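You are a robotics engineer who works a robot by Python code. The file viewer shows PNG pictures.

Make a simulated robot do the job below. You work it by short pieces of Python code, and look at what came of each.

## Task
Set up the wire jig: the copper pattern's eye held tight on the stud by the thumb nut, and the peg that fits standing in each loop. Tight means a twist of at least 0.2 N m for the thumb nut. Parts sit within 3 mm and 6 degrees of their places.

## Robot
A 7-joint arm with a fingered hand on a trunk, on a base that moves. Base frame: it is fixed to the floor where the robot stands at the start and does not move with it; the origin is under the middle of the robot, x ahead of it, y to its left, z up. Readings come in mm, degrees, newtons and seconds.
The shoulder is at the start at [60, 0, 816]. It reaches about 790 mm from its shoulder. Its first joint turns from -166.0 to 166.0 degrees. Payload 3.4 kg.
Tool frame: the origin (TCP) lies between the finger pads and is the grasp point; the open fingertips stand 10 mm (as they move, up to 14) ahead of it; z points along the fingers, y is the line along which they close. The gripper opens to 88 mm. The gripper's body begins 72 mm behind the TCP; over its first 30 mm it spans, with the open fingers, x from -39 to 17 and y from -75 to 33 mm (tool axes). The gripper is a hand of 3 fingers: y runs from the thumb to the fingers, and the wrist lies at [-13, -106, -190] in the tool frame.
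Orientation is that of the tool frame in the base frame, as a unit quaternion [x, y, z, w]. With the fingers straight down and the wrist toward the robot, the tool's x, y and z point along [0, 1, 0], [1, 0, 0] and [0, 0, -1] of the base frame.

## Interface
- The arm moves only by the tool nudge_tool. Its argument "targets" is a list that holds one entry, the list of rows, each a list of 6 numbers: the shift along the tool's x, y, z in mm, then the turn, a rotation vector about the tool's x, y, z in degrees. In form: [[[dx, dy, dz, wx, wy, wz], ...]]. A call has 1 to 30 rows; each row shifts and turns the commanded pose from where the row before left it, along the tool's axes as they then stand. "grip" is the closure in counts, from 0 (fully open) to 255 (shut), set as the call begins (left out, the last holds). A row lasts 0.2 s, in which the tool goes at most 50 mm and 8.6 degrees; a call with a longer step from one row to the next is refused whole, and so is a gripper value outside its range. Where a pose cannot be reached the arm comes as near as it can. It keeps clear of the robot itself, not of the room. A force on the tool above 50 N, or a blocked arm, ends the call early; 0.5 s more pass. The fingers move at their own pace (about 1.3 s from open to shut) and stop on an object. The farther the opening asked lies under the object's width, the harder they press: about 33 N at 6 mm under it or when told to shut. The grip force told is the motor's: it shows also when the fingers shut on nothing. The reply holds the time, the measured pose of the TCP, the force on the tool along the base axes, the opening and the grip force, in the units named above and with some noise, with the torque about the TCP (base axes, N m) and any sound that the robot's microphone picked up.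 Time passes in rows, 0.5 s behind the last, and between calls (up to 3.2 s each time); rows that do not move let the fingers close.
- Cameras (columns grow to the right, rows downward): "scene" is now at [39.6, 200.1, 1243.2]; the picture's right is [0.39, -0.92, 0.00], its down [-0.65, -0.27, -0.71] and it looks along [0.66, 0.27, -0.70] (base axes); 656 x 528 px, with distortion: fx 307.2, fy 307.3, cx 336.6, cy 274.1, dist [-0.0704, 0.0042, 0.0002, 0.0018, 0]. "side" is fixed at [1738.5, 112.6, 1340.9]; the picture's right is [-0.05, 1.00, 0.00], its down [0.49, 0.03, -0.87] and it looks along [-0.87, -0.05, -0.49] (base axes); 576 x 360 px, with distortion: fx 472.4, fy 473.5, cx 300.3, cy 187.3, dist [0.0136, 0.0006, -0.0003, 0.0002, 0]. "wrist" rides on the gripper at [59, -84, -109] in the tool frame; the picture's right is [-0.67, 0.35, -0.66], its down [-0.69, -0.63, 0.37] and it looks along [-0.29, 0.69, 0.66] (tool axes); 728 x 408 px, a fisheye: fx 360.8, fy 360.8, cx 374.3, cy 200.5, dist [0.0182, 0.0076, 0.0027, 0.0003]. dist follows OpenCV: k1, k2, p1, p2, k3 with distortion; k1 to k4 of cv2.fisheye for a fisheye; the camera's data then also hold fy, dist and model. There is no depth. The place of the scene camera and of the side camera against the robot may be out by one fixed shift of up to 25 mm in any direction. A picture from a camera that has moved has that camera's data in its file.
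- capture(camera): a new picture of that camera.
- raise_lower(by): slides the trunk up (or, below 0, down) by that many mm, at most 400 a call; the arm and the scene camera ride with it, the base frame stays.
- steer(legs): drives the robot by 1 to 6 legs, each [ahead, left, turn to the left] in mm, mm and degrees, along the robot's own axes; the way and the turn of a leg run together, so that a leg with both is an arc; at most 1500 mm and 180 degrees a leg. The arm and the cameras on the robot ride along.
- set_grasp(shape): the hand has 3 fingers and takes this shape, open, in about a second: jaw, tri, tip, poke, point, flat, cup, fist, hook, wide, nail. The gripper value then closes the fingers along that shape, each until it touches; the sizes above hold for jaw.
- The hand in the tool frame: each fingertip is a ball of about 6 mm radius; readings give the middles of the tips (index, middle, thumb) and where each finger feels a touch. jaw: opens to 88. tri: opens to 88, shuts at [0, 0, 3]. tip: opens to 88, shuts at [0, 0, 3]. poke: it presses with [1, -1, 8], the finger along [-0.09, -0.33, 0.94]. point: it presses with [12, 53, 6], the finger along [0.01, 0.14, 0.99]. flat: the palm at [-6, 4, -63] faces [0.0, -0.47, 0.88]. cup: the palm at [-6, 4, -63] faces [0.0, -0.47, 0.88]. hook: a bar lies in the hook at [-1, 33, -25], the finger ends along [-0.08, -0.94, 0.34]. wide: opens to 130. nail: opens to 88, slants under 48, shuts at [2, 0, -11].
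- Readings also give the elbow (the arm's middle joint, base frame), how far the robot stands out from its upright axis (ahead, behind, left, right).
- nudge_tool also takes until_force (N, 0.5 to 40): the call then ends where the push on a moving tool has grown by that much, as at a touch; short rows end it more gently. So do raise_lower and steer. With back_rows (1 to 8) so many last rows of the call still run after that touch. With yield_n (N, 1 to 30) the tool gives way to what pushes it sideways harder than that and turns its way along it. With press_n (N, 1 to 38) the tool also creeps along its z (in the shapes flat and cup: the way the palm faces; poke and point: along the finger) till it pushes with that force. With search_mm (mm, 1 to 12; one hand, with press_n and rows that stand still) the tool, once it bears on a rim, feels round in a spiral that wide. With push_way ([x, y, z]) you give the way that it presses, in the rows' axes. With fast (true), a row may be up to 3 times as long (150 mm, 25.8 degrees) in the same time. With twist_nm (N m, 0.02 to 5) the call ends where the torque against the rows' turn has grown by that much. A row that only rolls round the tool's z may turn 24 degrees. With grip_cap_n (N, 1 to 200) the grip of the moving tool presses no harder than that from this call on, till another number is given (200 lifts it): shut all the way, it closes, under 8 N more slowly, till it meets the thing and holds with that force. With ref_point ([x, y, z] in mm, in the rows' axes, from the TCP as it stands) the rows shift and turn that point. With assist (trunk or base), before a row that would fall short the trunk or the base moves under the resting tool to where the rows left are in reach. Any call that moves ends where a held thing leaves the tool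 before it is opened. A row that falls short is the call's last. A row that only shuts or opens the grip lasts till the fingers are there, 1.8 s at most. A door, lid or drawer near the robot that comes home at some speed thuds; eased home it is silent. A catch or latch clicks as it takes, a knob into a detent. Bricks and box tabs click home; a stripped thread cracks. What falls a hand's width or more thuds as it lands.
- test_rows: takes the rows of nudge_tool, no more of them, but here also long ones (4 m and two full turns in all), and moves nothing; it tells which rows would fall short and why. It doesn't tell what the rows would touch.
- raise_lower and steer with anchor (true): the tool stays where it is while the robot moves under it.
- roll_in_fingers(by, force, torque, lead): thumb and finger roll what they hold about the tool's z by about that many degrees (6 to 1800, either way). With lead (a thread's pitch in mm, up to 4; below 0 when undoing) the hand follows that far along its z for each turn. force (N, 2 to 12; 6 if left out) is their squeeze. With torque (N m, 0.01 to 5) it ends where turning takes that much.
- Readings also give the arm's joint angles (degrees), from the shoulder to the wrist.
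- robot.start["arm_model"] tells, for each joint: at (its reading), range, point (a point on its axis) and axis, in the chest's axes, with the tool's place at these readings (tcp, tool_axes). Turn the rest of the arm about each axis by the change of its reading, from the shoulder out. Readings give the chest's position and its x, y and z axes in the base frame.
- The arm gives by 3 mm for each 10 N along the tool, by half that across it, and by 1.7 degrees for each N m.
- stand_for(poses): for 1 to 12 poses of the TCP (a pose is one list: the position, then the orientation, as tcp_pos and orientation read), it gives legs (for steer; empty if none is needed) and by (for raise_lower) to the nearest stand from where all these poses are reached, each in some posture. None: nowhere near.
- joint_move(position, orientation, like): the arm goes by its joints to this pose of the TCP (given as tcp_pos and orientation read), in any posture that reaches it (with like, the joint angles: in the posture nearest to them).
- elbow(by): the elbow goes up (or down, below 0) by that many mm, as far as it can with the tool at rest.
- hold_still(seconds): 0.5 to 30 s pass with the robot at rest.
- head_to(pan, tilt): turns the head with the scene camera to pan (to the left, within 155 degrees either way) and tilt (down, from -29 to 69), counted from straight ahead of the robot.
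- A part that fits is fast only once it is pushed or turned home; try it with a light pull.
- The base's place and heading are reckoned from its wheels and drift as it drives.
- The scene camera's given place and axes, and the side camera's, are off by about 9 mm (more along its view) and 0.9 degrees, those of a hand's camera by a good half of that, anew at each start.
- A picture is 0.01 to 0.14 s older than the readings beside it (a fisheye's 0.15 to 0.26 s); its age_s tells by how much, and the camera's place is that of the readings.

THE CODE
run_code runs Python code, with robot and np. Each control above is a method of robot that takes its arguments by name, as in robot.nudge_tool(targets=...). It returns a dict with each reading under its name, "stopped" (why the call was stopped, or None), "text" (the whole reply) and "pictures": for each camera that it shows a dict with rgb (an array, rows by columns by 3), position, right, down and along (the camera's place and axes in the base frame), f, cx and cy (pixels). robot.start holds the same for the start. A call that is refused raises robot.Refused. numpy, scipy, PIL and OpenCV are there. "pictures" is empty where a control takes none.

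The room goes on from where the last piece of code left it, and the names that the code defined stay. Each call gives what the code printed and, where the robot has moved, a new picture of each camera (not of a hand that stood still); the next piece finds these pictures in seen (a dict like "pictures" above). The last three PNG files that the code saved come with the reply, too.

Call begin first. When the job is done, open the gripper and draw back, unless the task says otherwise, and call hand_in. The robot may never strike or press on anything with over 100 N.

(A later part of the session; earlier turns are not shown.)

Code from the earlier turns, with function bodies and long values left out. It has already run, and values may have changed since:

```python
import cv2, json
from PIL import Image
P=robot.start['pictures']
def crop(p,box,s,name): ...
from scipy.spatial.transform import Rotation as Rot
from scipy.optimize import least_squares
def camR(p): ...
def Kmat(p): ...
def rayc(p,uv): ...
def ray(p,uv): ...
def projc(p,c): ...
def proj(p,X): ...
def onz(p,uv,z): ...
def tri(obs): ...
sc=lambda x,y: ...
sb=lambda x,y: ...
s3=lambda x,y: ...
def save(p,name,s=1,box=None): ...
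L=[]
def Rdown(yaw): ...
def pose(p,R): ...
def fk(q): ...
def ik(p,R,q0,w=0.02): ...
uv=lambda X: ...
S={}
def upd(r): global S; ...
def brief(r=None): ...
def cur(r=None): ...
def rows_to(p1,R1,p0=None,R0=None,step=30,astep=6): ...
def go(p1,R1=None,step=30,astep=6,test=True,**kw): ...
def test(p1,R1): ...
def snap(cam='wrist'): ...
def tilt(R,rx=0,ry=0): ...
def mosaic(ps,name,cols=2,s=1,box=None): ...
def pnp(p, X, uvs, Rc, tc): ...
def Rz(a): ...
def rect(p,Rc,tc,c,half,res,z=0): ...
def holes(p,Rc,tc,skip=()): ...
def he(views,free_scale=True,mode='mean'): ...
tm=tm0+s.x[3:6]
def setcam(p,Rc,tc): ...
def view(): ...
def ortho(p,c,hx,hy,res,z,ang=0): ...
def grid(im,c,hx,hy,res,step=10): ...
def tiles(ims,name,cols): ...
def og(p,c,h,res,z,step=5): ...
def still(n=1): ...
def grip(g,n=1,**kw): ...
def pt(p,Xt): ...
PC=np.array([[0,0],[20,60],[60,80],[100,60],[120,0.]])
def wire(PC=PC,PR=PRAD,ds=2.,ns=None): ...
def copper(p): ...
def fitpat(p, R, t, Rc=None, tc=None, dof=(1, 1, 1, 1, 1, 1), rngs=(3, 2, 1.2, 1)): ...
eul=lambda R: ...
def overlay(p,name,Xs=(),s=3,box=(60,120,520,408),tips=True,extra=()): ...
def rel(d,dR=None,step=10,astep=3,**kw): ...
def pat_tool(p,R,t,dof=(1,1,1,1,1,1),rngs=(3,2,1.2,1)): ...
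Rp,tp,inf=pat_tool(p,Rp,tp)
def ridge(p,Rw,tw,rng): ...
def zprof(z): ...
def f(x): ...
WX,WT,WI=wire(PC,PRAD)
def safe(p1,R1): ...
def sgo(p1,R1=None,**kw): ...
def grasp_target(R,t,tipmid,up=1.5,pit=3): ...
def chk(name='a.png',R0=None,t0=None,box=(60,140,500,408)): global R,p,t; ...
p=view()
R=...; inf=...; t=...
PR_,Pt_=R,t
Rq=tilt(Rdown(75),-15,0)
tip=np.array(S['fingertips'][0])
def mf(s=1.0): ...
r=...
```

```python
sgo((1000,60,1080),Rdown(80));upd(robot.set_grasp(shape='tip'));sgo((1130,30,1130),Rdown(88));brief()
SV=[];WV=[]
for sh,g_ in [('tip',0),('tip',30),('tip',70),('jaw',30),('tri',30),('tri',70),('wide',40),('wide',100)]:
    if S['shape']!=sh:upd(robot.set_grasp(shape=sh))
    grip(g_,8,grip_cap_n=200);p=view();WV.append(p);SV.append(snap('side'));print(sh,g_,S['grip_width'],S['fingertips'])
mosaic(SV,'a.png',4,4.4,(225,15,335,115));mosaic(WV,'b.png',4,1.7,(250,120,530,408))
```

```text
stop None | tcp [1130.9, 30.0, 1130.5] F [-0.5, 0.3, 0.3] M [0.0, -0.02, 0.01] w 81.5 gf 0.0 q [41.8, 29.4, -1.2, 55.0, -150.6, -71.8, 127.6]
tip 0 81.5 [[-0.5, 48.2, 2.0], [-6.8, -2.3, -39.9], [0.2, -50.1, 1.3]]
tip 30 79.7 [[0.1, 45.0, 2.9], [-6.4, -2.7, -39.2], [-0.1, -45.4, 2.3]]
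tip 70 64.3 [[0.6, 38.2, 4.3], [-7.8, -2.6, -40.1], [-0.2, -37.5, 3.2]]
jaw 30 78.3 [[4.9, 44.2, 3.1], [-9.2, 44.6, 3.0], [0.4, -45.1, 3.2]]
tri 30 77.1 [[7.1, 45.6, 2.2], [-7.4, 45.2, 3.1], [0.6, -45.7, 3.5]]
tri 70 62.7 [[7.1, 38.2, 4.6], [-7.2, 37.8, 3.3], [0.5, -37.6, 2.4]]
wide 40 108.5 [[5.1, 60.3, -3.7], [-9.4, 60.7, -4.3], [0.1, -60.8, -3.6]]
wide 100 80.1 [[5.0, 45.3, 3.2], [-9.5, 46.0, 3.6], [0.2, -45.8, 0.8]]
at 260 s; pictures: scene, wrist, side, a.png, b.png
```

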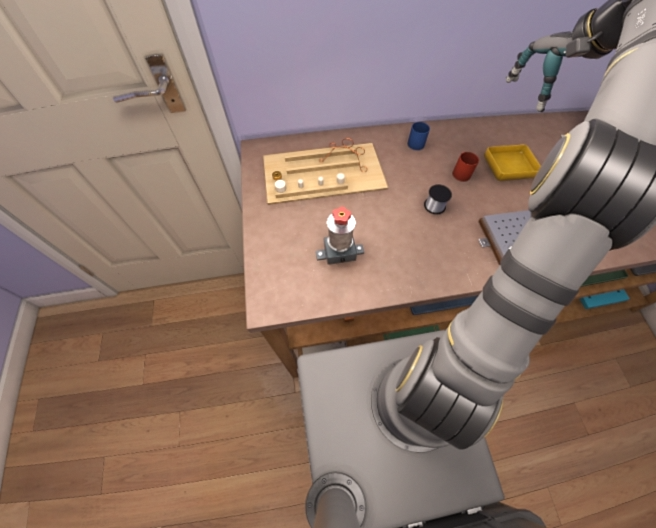

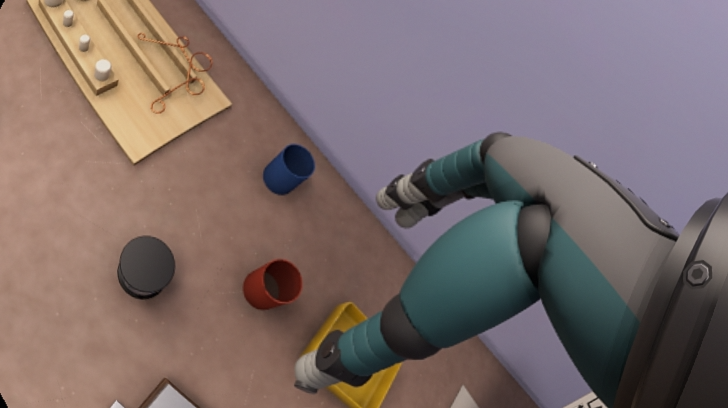

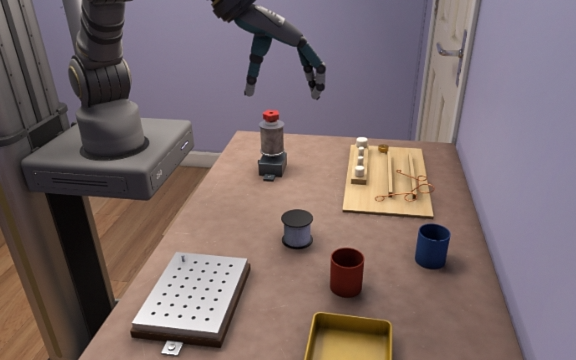

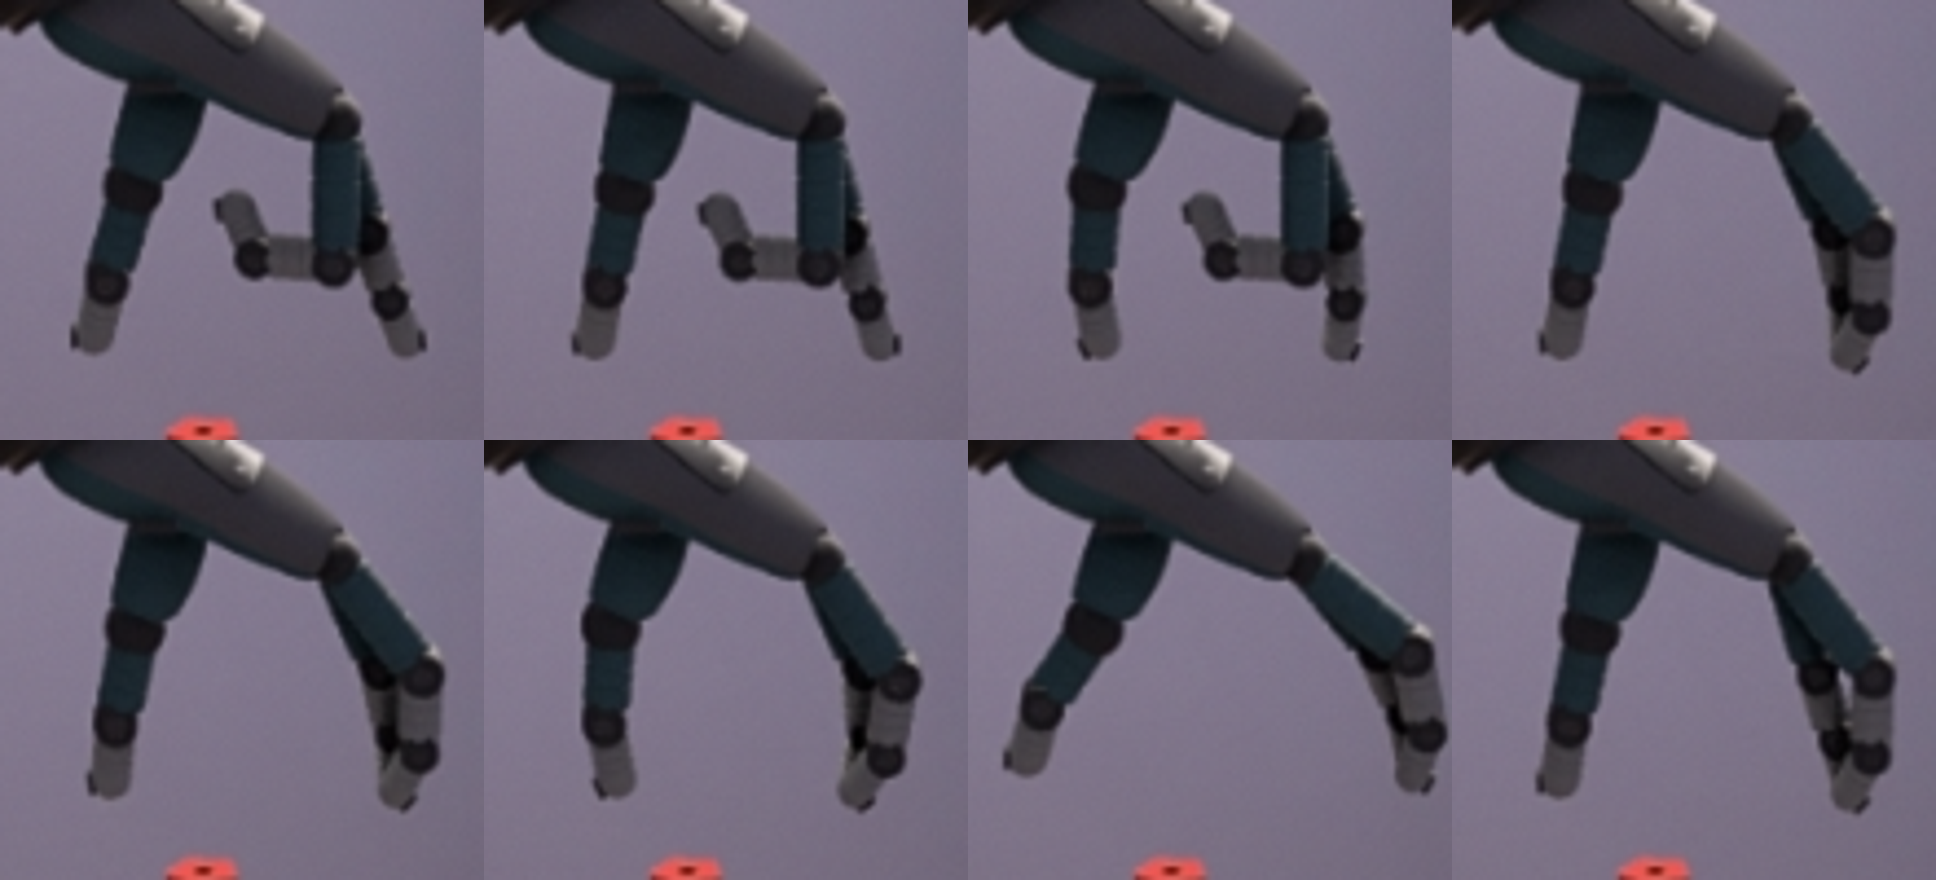

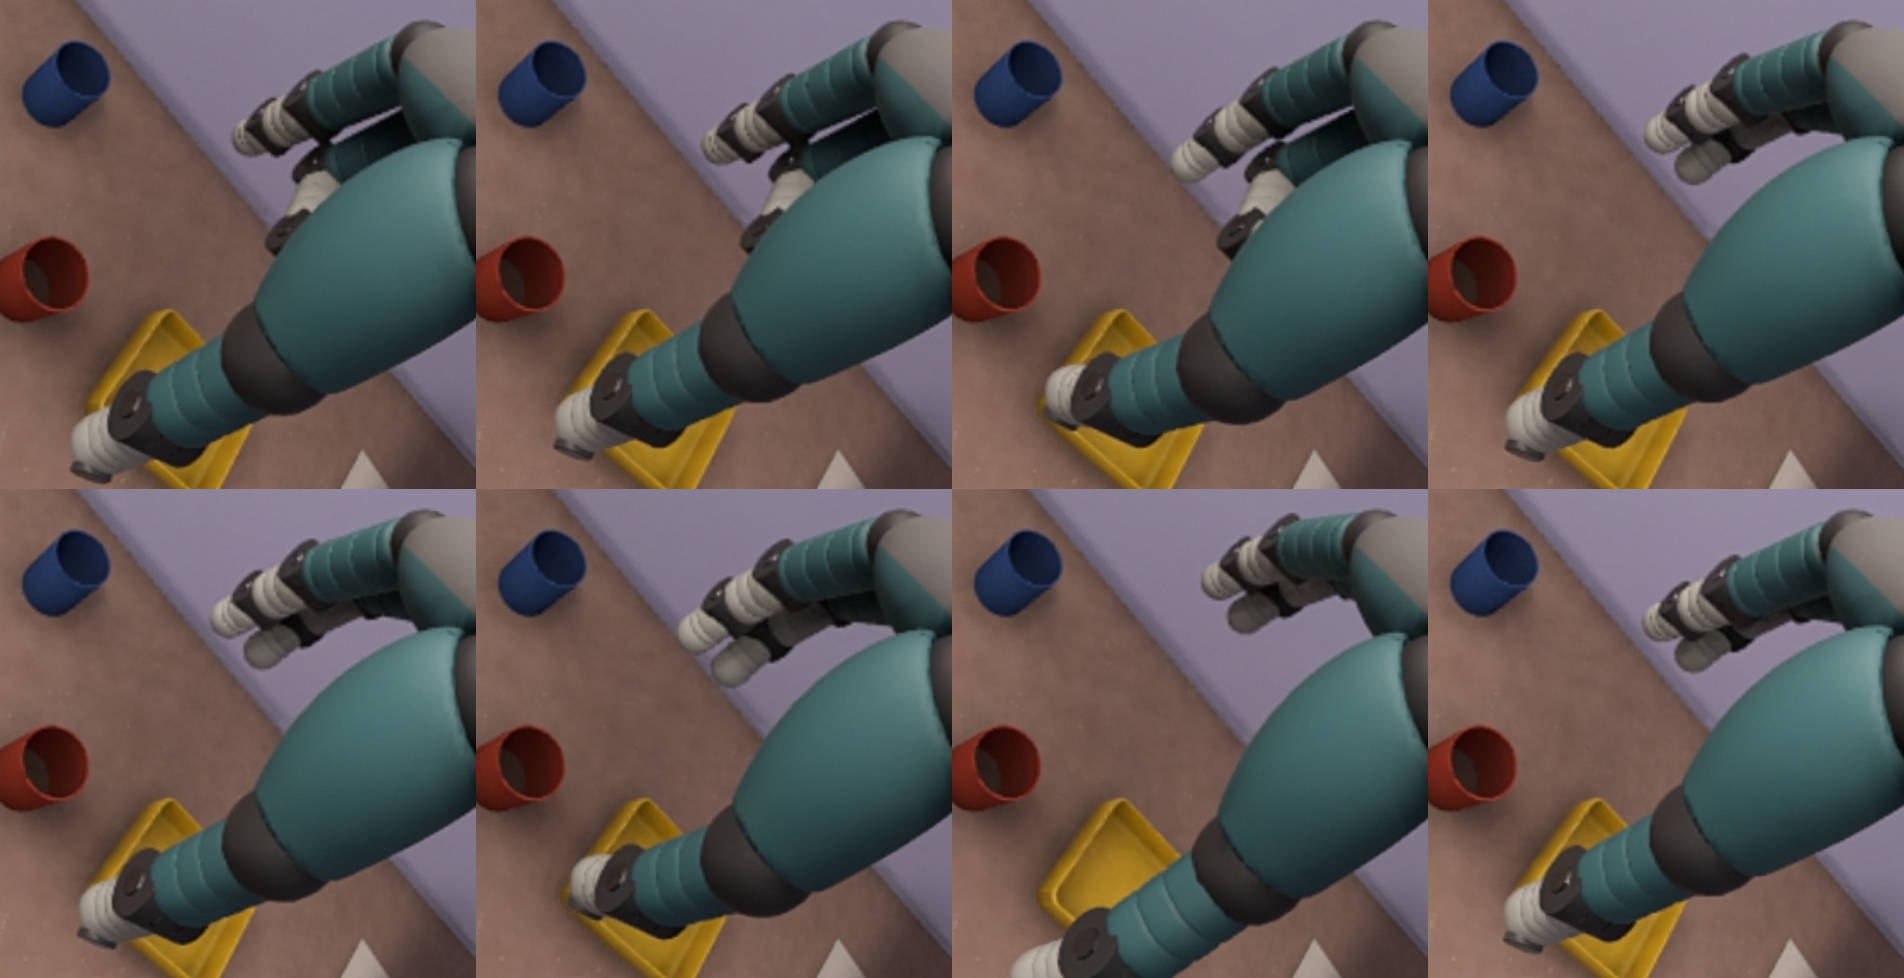

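```python
upd(robot.set_grasp(shape='tip'))
sgo((1000,0,1200),Rdown(82))
q=pose((930,10,1200),Rdown(82))
r=upd(robot.joint_move(position=q[:3],orientation=q[3:],like=[15,5,0,75,0,60,0]));brief()
p=snap('scene');save(p,'a.png',2)
```

```text
stop None | tcp [929.4, 10.6, 1200.0] F [-0.1, -0.8, -0.3] M [0.01, 0.01, 0.02] w 83.1 gf 0.1 q [2.5, -6.1, -15.6, 87.2, 10.6, 63.6, -20.4]
at 266 s; pictures: scene, wrist, side, a.png
```

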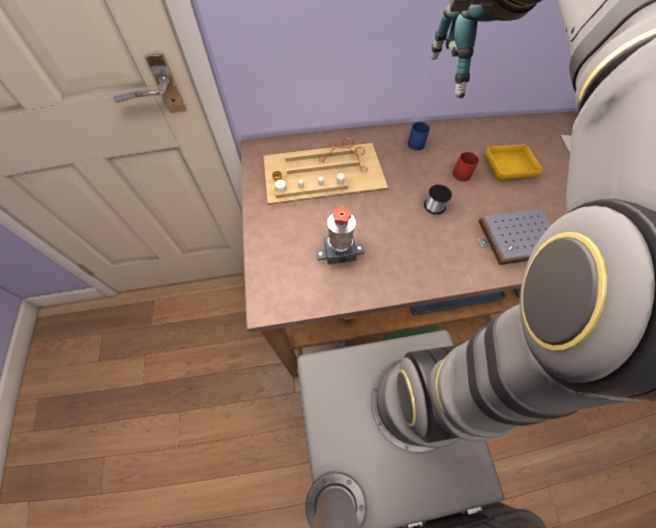

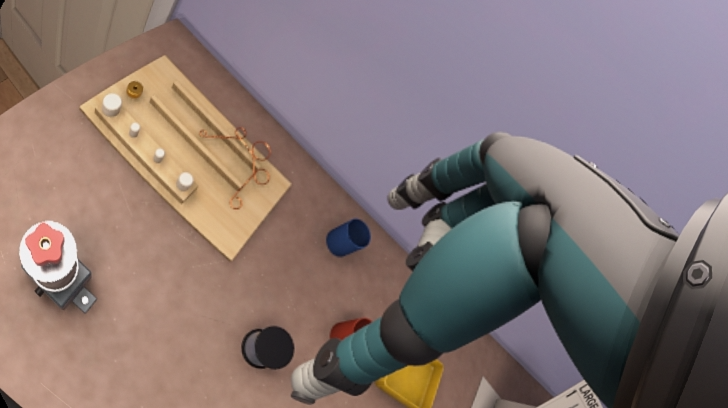

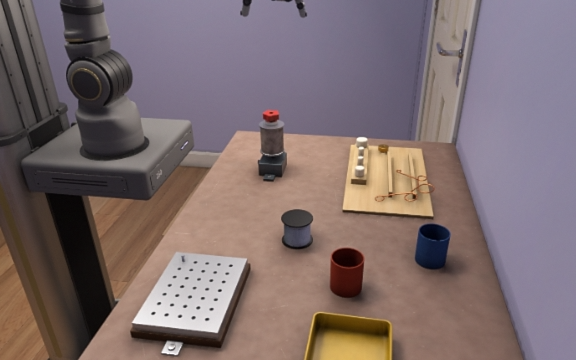

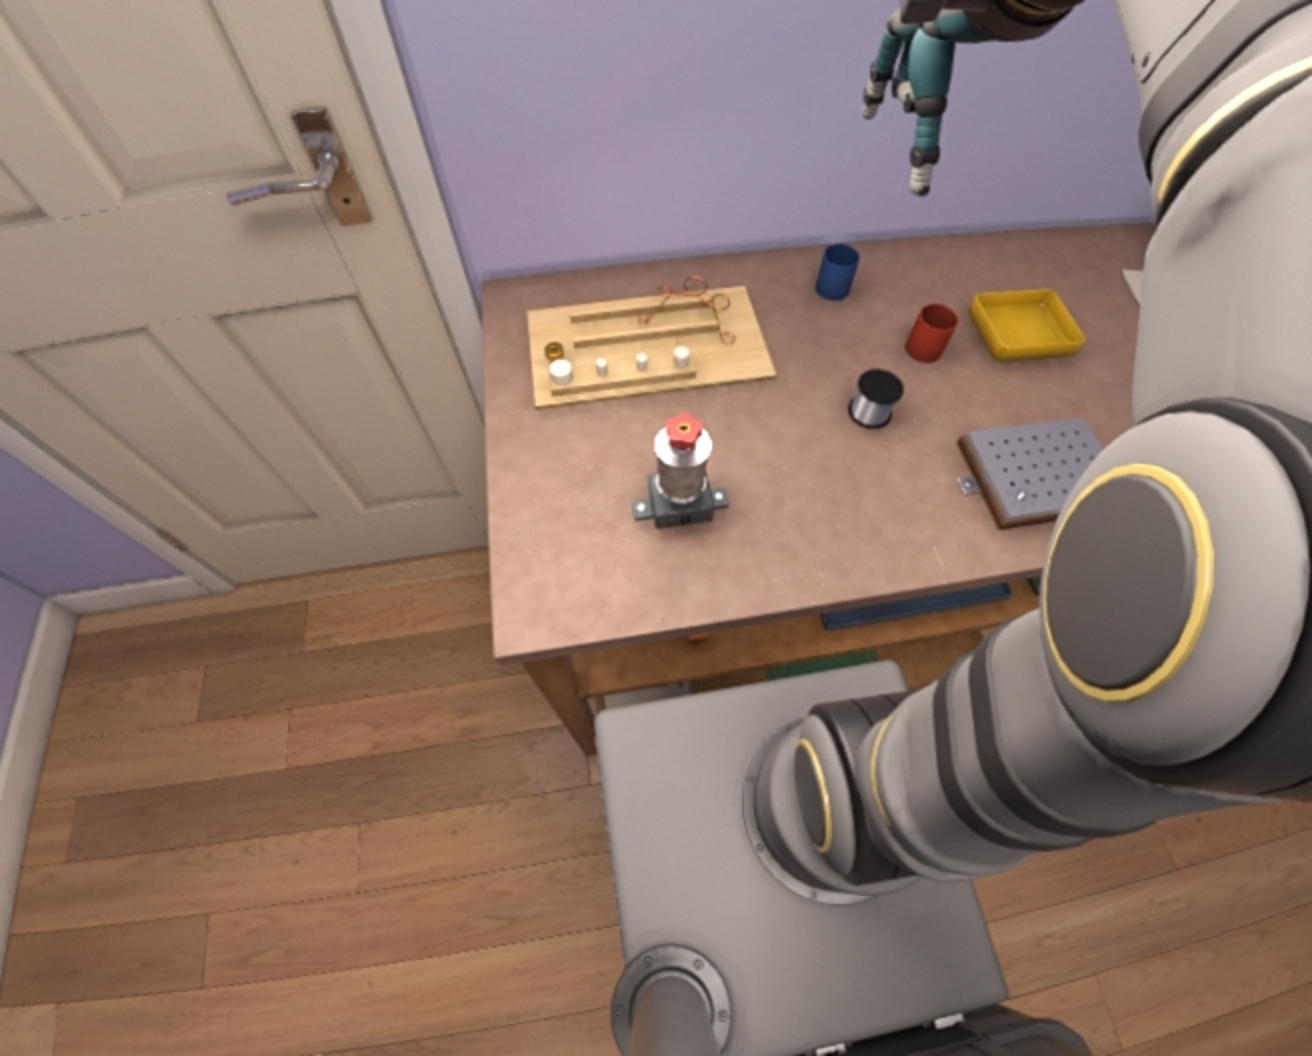

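```python
for n,a,b in [('handle tip',(244,219),(459,50)),('handle bend',(294,179),(438,52))]:
    X,e=tri([(P['scene'],a),(P['side'],b)]);print(n,X,uv(X),e)
print('back wall',[uv(x) for x in onz(L[1],[(640/1.5,262/1.5)],0)], onz(p,[(38,308),(3,475)],0))
r=upd(robot.steer(legs=[[-160,0,0],[0,730,0],[0,0,-88],[0,520,0]]));print(r['text'])
r=upd(robot.head_to(pan=0,tilt=60))
```

```text
handle tip [ 332.09  482.39 1002.07] [-225.83  593.48 1002.07] [13.927402513545038, 7.390164694668384]
handle bend [ 402.78  420.53 1026.54] [-149.54  538.67 1026.54] [0.11551758657647722, 0.06535006040979403]
back wall [array([ -660.79, -1956.34,     0.  ])] [[-734.17  648.98    0.  ]
 [-835.78 -151.01    0.  ]]
clock: 277.2
tcp_pos: [524.5, -91.4, 1200.7]
orientation: [0.729, 0.684, 0.002, 0.001]
force: [1.4, -0.3, 0.4]
moment: [0.0, 0.06, 0.02]
grip_width: 83.1
gripper_force: 0.1
shape: tip
fingertips: [[0.3, 49.1, 1.6], [-7.5, -3.4, -39.0], [-0.3, -50.4, 1.3]]
joint angles: [2.5, -6.1, -15.7, 87.2, 10.8, 63.5, -20.4]
elbow: [136.3, 11.5, 1309.4]
trunk travel left (down, up): [-520.0, 70.0]
robot x, y, heading: [76.1, 27.3, -3.8]
stands out: [514.0, 270.0, 265.0, 269.0]
chest position: [72.6, 28.4, 1047.2]
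chest axes: [[0.9981, -0.0624, 0.0005], [0.0624, 0.9981, -0.0001], [-0.0005, 0.0001, 1.0]]
head pan, tilt: [-10.1, 62.0]
at 278 s; pictures: scene, wrist, side
```

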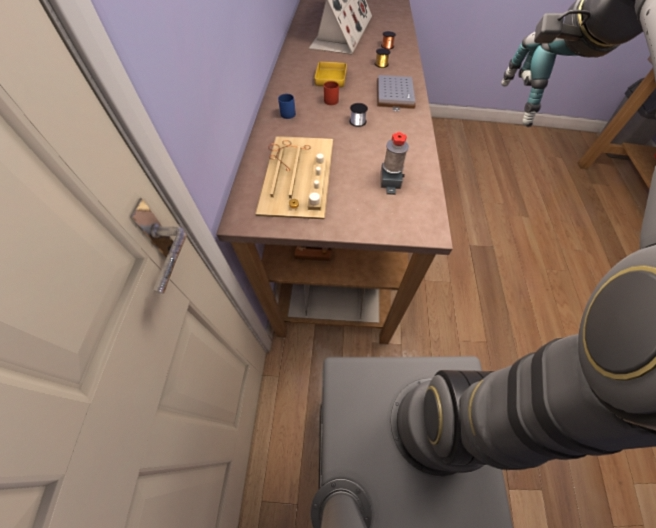

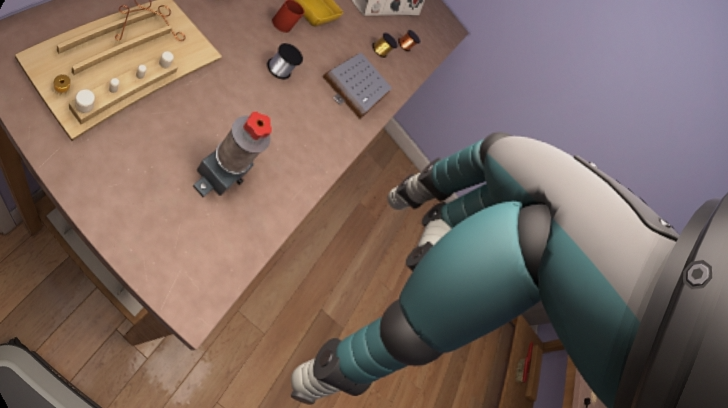

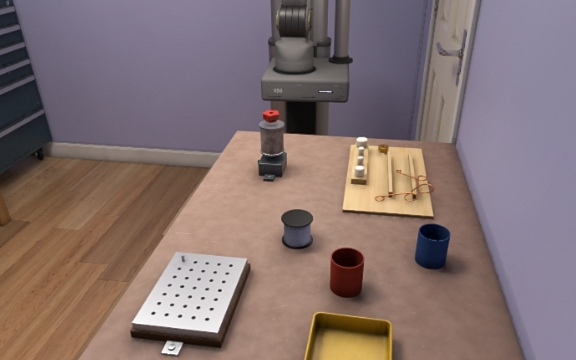

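```python
def tableframe(p,a,b,side):
    E=onz(p,[a,b],821);d=E[1]-E[0];d/=np.linalg.norm(d)
    if side=='end': V_=d;U_=np.array([d[1],-d[0],0])
    else: U_=d;V_=np.array([-d[1],d[0],0])
    return E[0],U_,V_
p=seen['scene'];O2,U2,V2=tableframe(p,(452,250),(217,235),'end')
rb=np.r_[S['robot x, y, heading'][:2],821]
print(O2,np.degrees(np.arctan2(U2[1],U2[0])),'robot u,v',(rb-O2)@U2,(rb-O2)@V2)
du=-290-(rb-O2)@U2;dv=195-(rb-O2)@V2;d=du*U2+dv*V2;h=np.radians(S['robot x, y, heading'][2])
leg=[float(d[0]*np.cos(h)+d[1]*np.sin(h)),float(-d[0]*np.sin(h)+d[1]*np.cos(h)),0];print(leg)
assert abs(leg[0])<200 and abs(leg[1])<120
r=upd(robot.steer(legs=[leg]));print(r['stopped'],r['robot x, y, heading'])
```

```text
[ 518.06 -129.19  821.  ] -8.219934877205958 robot u,v -459.7463128773465 91.39636097699068
[177.22579769903052, 90.21386470053439, 0]
None [253.7, 108.7, -3.7]
at 280 s; pictures: scene, wrist, side
```

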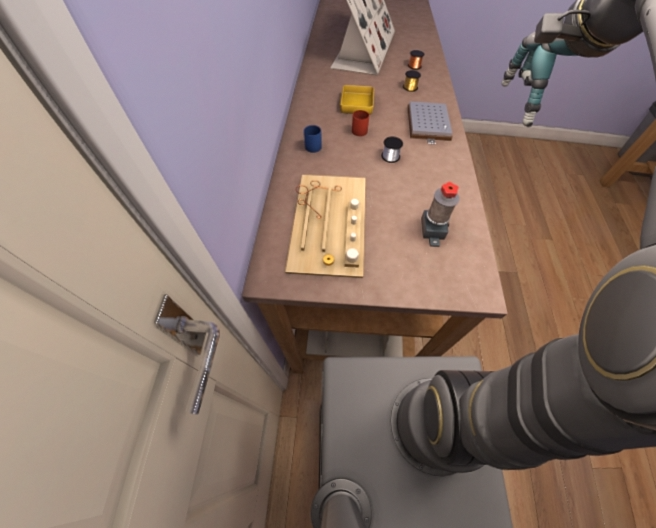

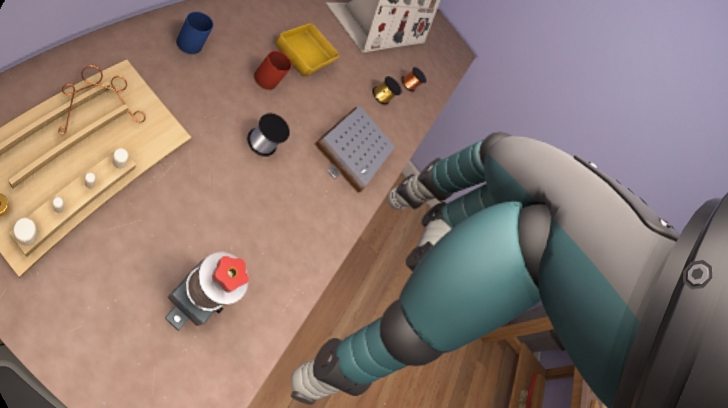

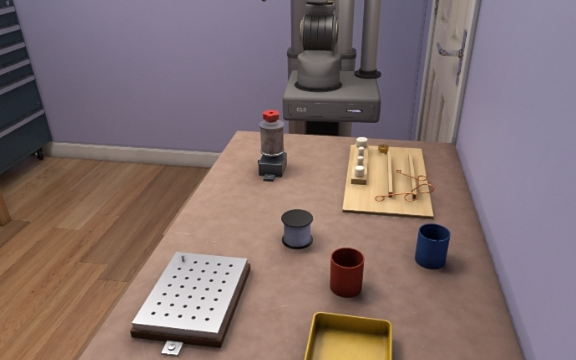

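```python
sgo((850,200,1080),Rdown(0));print(S['elbow']);sgo((915,255,930),Rdown(-10));print(S['elbow']);brief()
p=view();save(p,'a.png',2)
Image.fromarray(grid(ortho(p,(878,295),90,90,.2,842),(878,295),90,90,.2)).save('b.png')
```

```text
[438.5, 128.6, 1276.8]
[513.6, 183.6, 1193.9]
stop None | tcp [915.3, 255.1, 930.8] F [0.2, 0.3, 0.6] M [0.0, -0.01, -0.01] w 83.1 gf 0.0 q [-26.5, 48.3, -9.8, 62.2, -15.9, 37.7, 38.5]
at 286 s; pictures: scene, wrist, side, a.png, b.png
```

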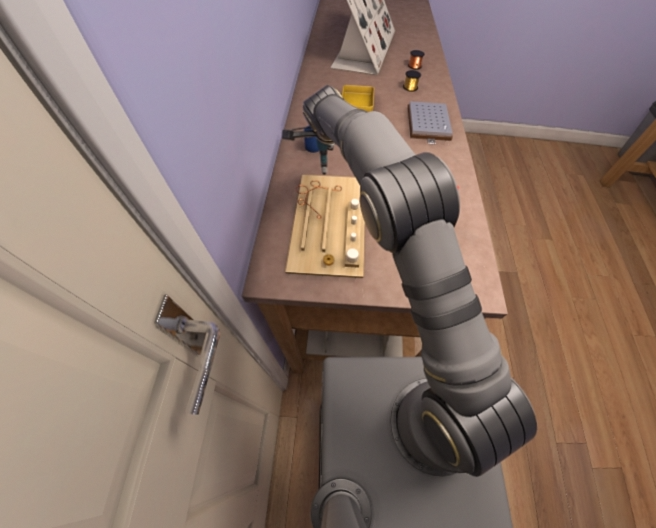

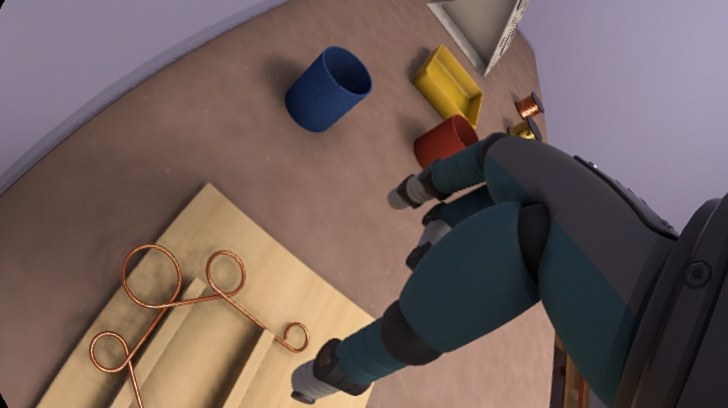

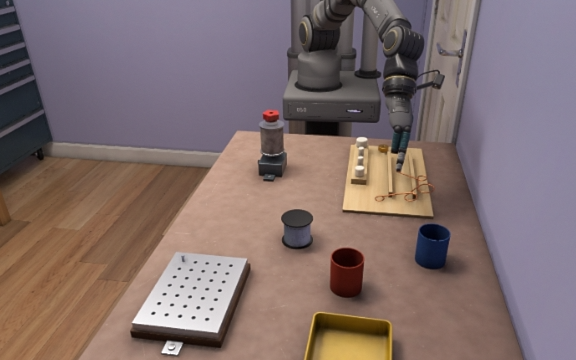

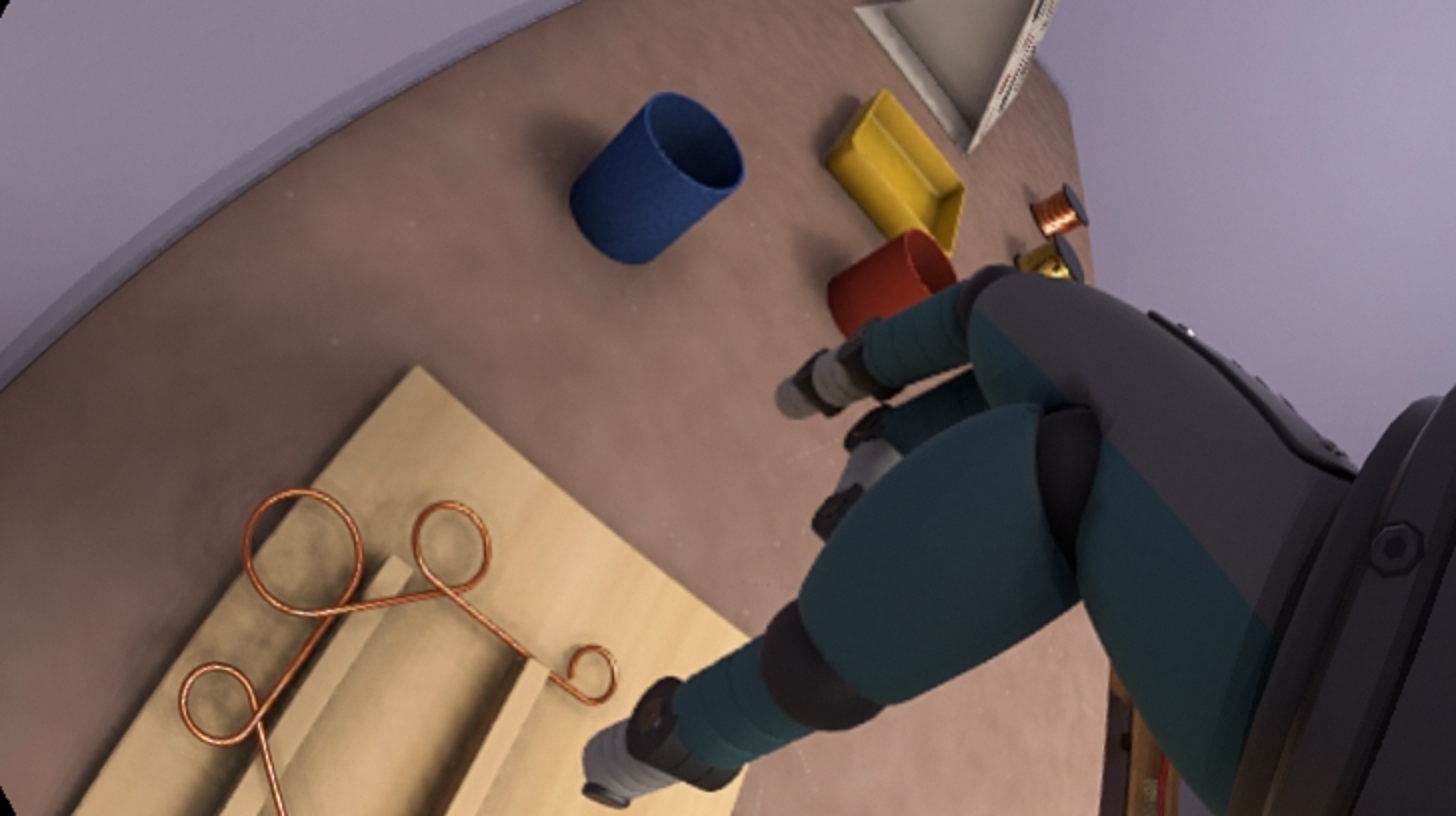

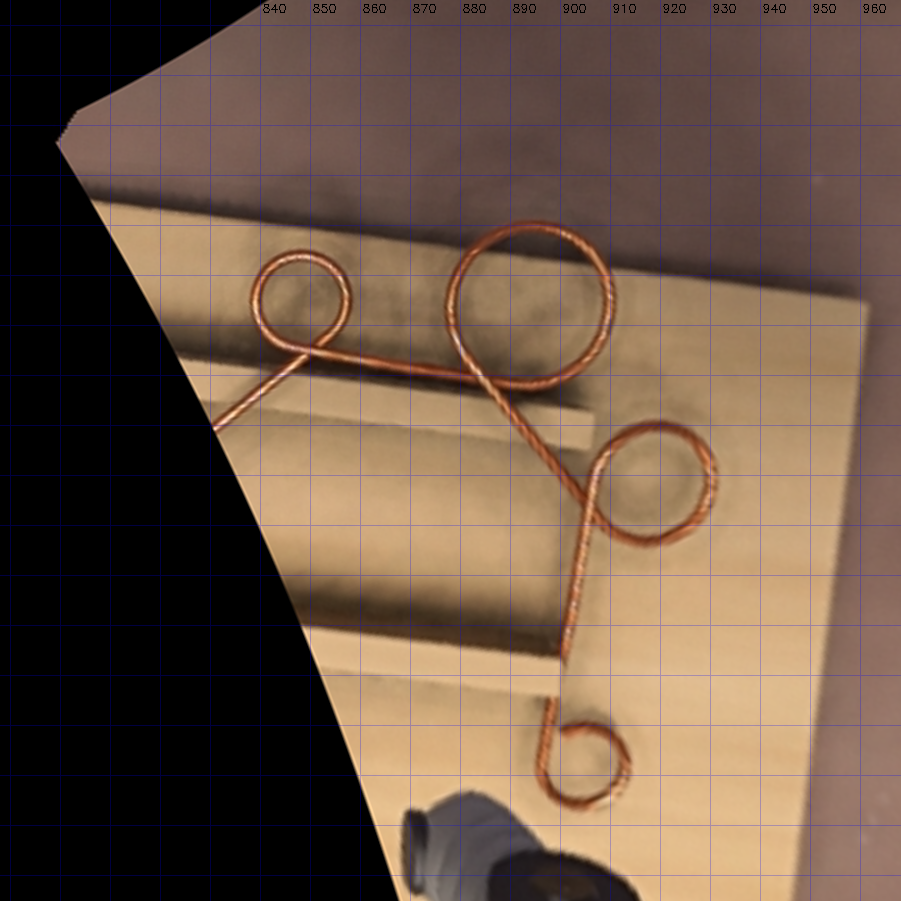

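```python
R,t,inf=fitpat(p,Rot.from_euler('xyz',[6.5,4.2,-28],degrees=True).as_matrix(),np.array([801.5,281,840.]),rngs=(4,3,2,1.2,1));print(t,eul(R),inf['n'],inf['med']);PR_,Pt_=R,t
print('table back edge',onz(p,[(1,194),(140,85),(285,2)],821))
print('rail far N edge',onz(p,[(197,278),(158,329),(110,406)],841),'S edge',onz(p,[(207,284),(135,406)],841))
# seats in the pattern frame
dense,_,dI=WX,WT,WI
def mind(c,m): 
    X=WX[m];A,B=X[:-1,:2],X[1:,:2];d=B-A;s=np.clip(((c-A)*d).sum(1)/(d*d).sum(1),0,1);return np.linalg.norm(A+s[:,None]*d-c,axis=1).min()
def notch(c0,m1,m2,r): return least_squares(lambda c:[mind(c,m1)-r,mind(c,m2)-r],c0).x
N1=notch([15,44.],WI==10,WI==1,7.7);N6=notch([105,41.],WI==13,WI==3,7.1);N3=notch([42,65.],WI==11,WI==2,7.7)
seg=np.linalg.norm(np.diff(WX,axis=0),axis=1);COM=((WX[1:]+WX[:-1])/2*seg[:,None]).sum(0)/seg.sum()
d=PC[3]-N1;d/=np.linalg.norm(d);E3=PC[3]-d*(12.15-7.1)
print('N1',N1,'N3',N3,'N6',N6,'E3',E3,'span',np.linalg.norm(E3-N1),'COM',COM,seg.sum())
w=lambda x,z=1.5:R@np.r_[x,z]+t
print('world N1',w(N1),'E3',w(E3),'L3',w(PC[3]),'N3',w(N3),'N6',w(N6),'COM',R@COM+t,'L4',w(PC[4],0))
im=grid(ortho(p,(868,295),80,70,.15,842),(868,295),80,70,.15);f=lambda x:(int((x[0]-788)/.15),int((365-x[1])/.15))
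for x in WX@R.T+t: cv2.circle(im,f(x),2,(0,160,0),-1)
for x,r_ in [(w(N1),6.6),(w(E3),6),(w(N3),6.6),(w(N6),6),(R@COM+t,1)]:cv2.circle(im,f(x),int(r_/.15),(255,255,0),1)
Image.fromarray(im).save('a.png')
```

```text
[802.06 281.82 841.17] [  7.04   5.22 -27.69] 152 0.24
table back edge [[ 884.75  424.72  821.  ]
 [1003.35  407.35  821.  ]
 [1212.21  380.85  821.  ]]
rail far N edge [[906.72 301.32 841.  ]
 [871.06 307.69 841.  ]
 [824.19 313.29 841.  ]] S edge [[906.78 294.74 841.  ]
 [829.86 302.09 841.  ]]
N1 [14.84 44.4 ] N3 [41.51 65.72] N6 [102.11  40.89] E3 [95.03 59.09] span 81.52752532777828 COM [63.92 46.82  1.28] 483.73651383232783
world N1 [836.1  313.52 846.72] E3 [913.73 289.25 841.22] L3 [918.54 287.75 840.87] N3 [869.65 319.8  846.89] N6 [911.4  270.07 838.35] COM [880.51 292.96 842.33] L4 [907.88 226.3  830.25]
at 286 s; pictures: a.png
```

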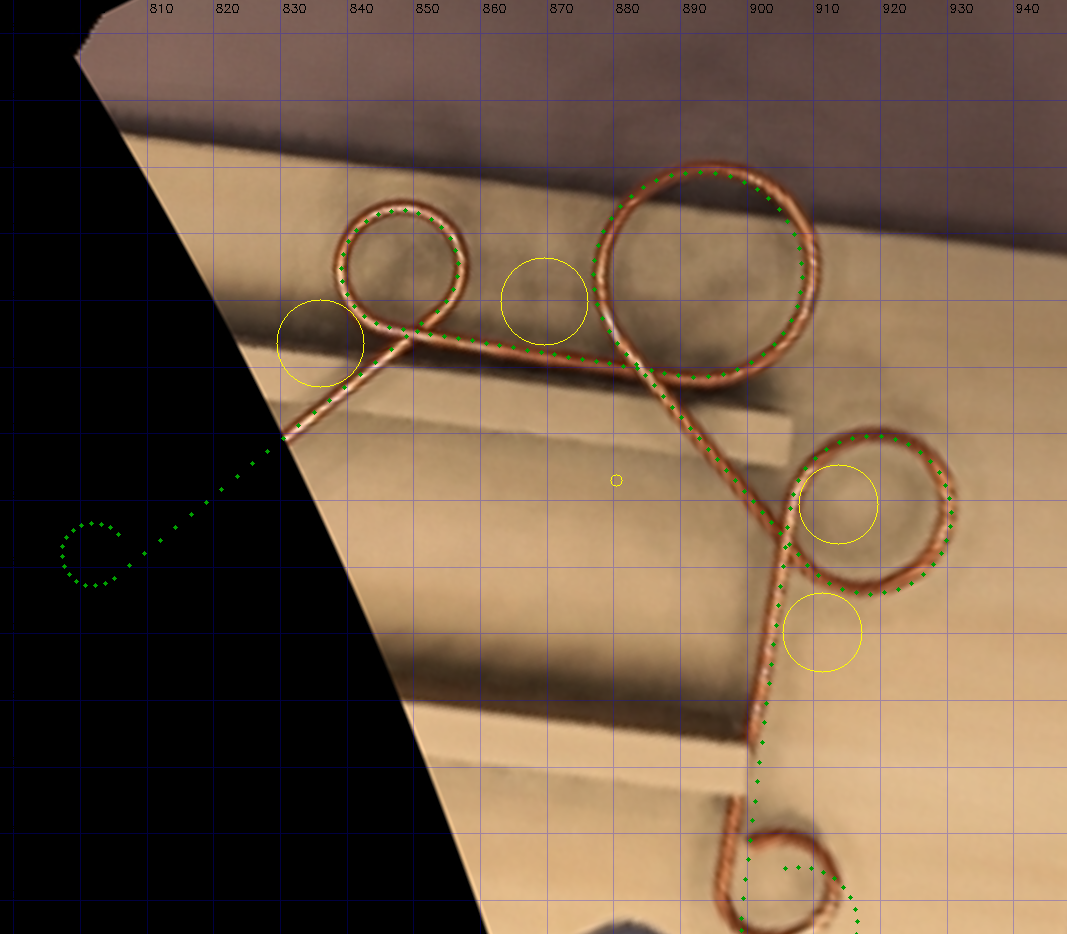

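```python
def plan_G1(R,t):
    w=lambda x,z:R@np.r_[x,z]+t
    TD=w(Tdesc,-1.5);ID=w(PC[3],-1.5);y=(ID-TD)/np.linalg.norm(ID-TD);z=-R[:,2];Rt=np.array([np.cross(y,z),y,z]).T
    return TD,ID,Rt
Tdesc=(PR_.T@(np.array([830.3,320.8,845.5])-Pt_))[:2];print(Tdesc,np.linalg.norm(Tdesc-PC[1]),np.linalg.norm(Tdesc-PC[3]))
grip(14,8,grip_cap_n=3);print(S['fingertips'])
TD,ID,Rg=plan_G1(PR_,Pt_);ft=np.array(S['fingertips']);g=(TD+ID)/2-Rg@((ft[0]+ft[2])/2);print(g,Rg, 'cam',g+Rg@tm)
safe(g,Rg);sgo(g-Rg[:,2]*60,Rg,step=15);sgo(g-Rg[:,2]*20,Rg,step=10)
def chk2(name='a.png',R0=None,t0=None,box=(100,100,520,408),rngs=(3,2,1.2,1)):
    global p,R,t,Rp,tp
    p=view();R,t,inf=fitpat(p,R if R0 is None else R0,t if t0 is None else t0,rngs=rngs)
    Rp,tp=p['R'].T@R,p['R'].T@(t-p['tcp'])
    pf=lambda x:Rp.T@(np.array(x)-tp)
    print('eye',t,eul(R),inf['n'],inf['med'],'| in pattern frame: index',pf(S['fingertips'][0]),'thumb',pf(S['fingertips'][2]),'tilt',eul(Rp.T@np.array([[0,1,0],[1,0,0],[0,0,-1.]])))
    print('  tips',S['fingertips'][::2],'w',S['grip_width'],'gf',S['gripper_force'],'touch',S.get('touch'),'F',S.get('mean force'))
    return overlay(p,name,[WX@R.T+t],box=box)
chk2();brief()
```

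```text
[ 6.47 47.88] 18.162675175280967 94.31042396948159
[[0.6, 46.7, 2.5], [-7.5, -3.4, -39.0], [-0.6, -48.4, 2.0]]
[875.23 303.91 843.59] [[ 0.35  0.94 -0.02]
 [ 0.93 -0.35  0.15]
 [ 0.13 -0.07 -0.99]] cam [822.94 370.48 965.86]
eye [801.88 281.44 843.96] [  5.51   5.53 -27.81] 120 0.32 | in pattern frame: index [100.59  62.26  18.06] thumb [ 6.57 47.94 18.36] tilt [ 1.32 -0.11  7.93]
  tips [[0.6, 46.7, 2.5], [-0.6, -48.4, 2.0]] w 83.9 gf 0.0 touch None F [0.07, 0.44, -0.1]
stop None | tcp [875.9, 301.7, 863.8] F [-0.2, 0.6, 0.2] M [0.01, -0.03, -0.03] w 83.9 gf 0.0 q [-34.4, 50.3, -13.5, 71.3, -13.6, 31.7, 57.2]
at 291 s; pictures: scene, wrist, side, a.png
```

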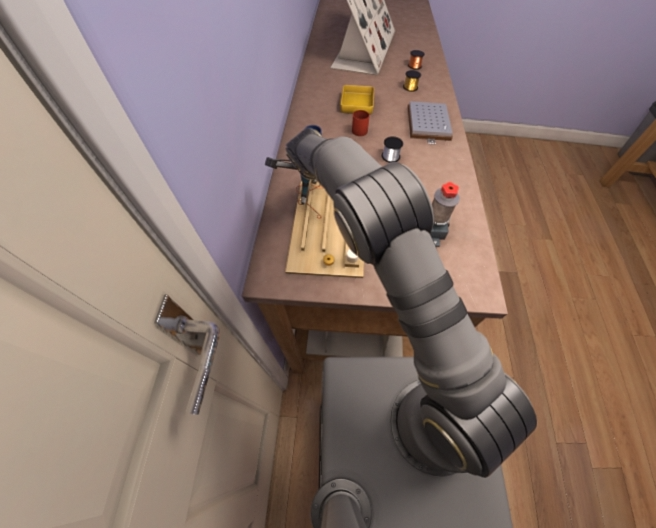

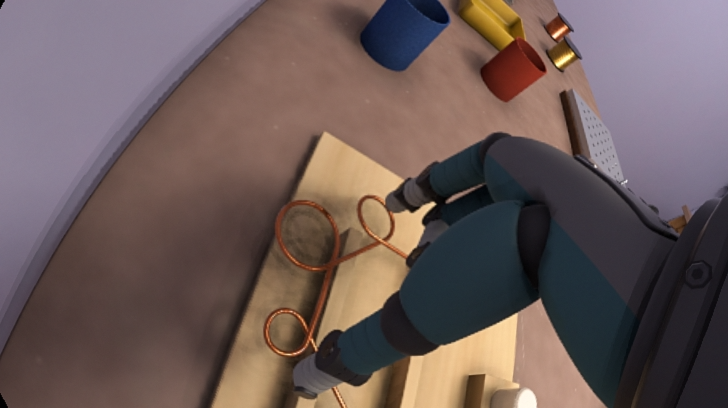

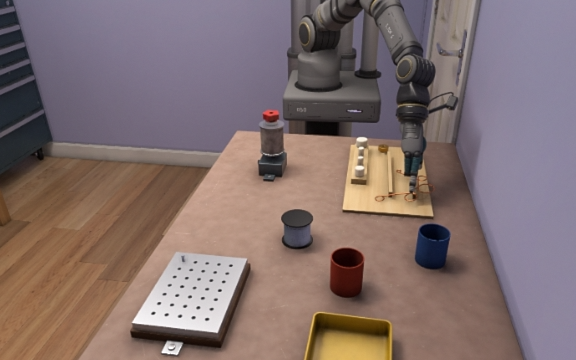

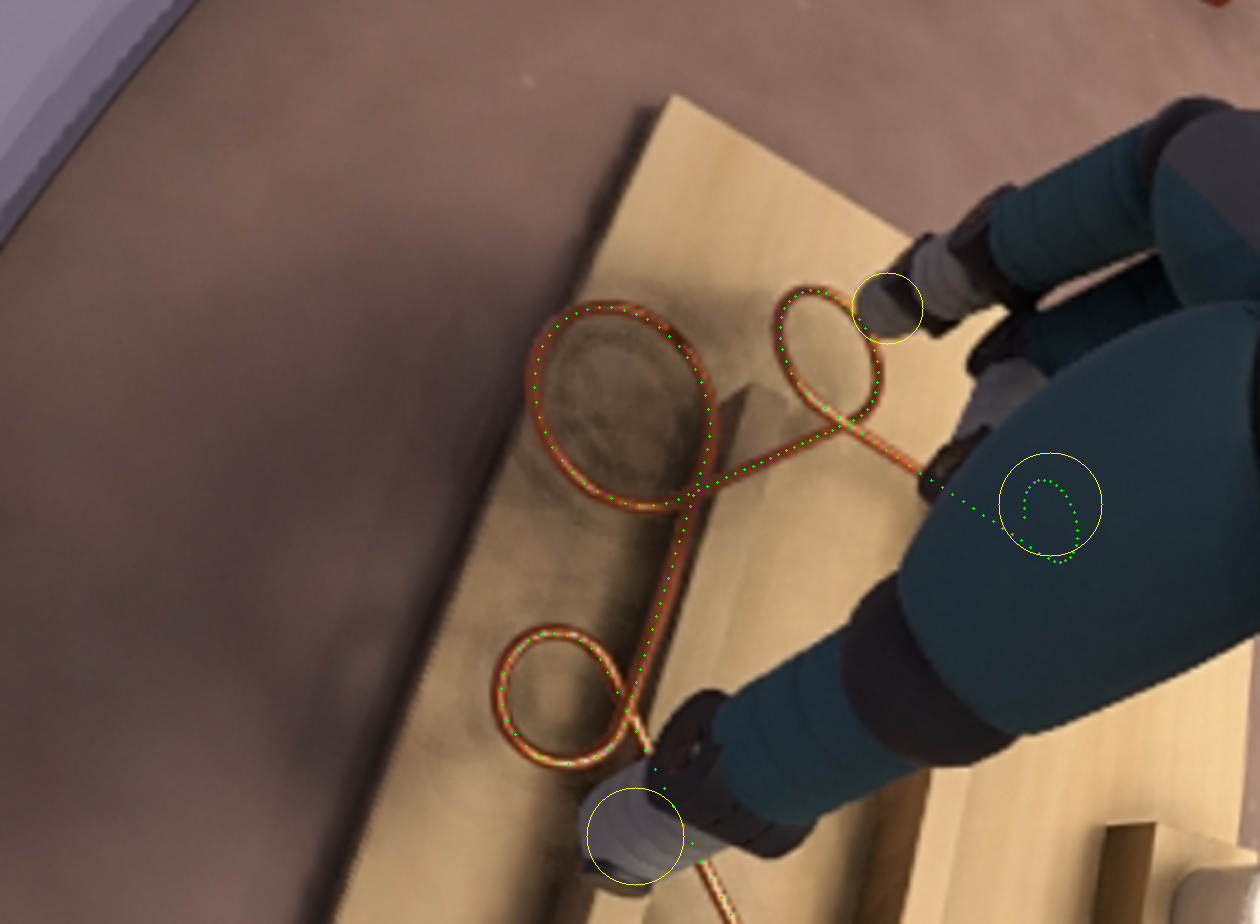

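```python
def relt(d,rv=(0,0,0),step=4,astep=2,**kw):
    n=int(max(1,np.ceil(np.linalg.norm(d)/step),np.ceil(np.linalg.norm(rv)/astep)))
    r=upd(robot.nudge_tool(targets=[[[float(x)/n for x in list(d)+list(rv)]]*n],**kw))
    if r['stopped']:print('STOPPED',r['stopped'])
    return r
relt((0,-0.8,8));relt((0,0,11.7),step=3,until_force=2)
chk2();brief();save(snap('scene'),'b.png',8,(270,160,370,240))
```

```text
eye [802.7  282.14 843.48] [  5.38   5.6  -27.96] 104 0.38 | in pattern frame: index [99.77 61.7  -2.39] thumb [ 5.77 47.24 -2.12] tilt [ 1.42 -0.12  8.02]
  tips [[0.6, 46.7, 2.5], [-0.6, -48.4, 2.0]] w 83.9 gf 0.0 touch None F [0.47, -0.17, -0.05]
stop None | tcp [875.1, 305.4, 843.4] F [-0.6, -0.9, -0.2] M [0.06, 0.03, 0.01] w 83.9 gf 0.0 q [-35.2, 52.6, -14.2, 71.7, -13.8, 29.5, 58.8]
at 294 s; pictures: scene, wrist, side, a.png, b.png
```

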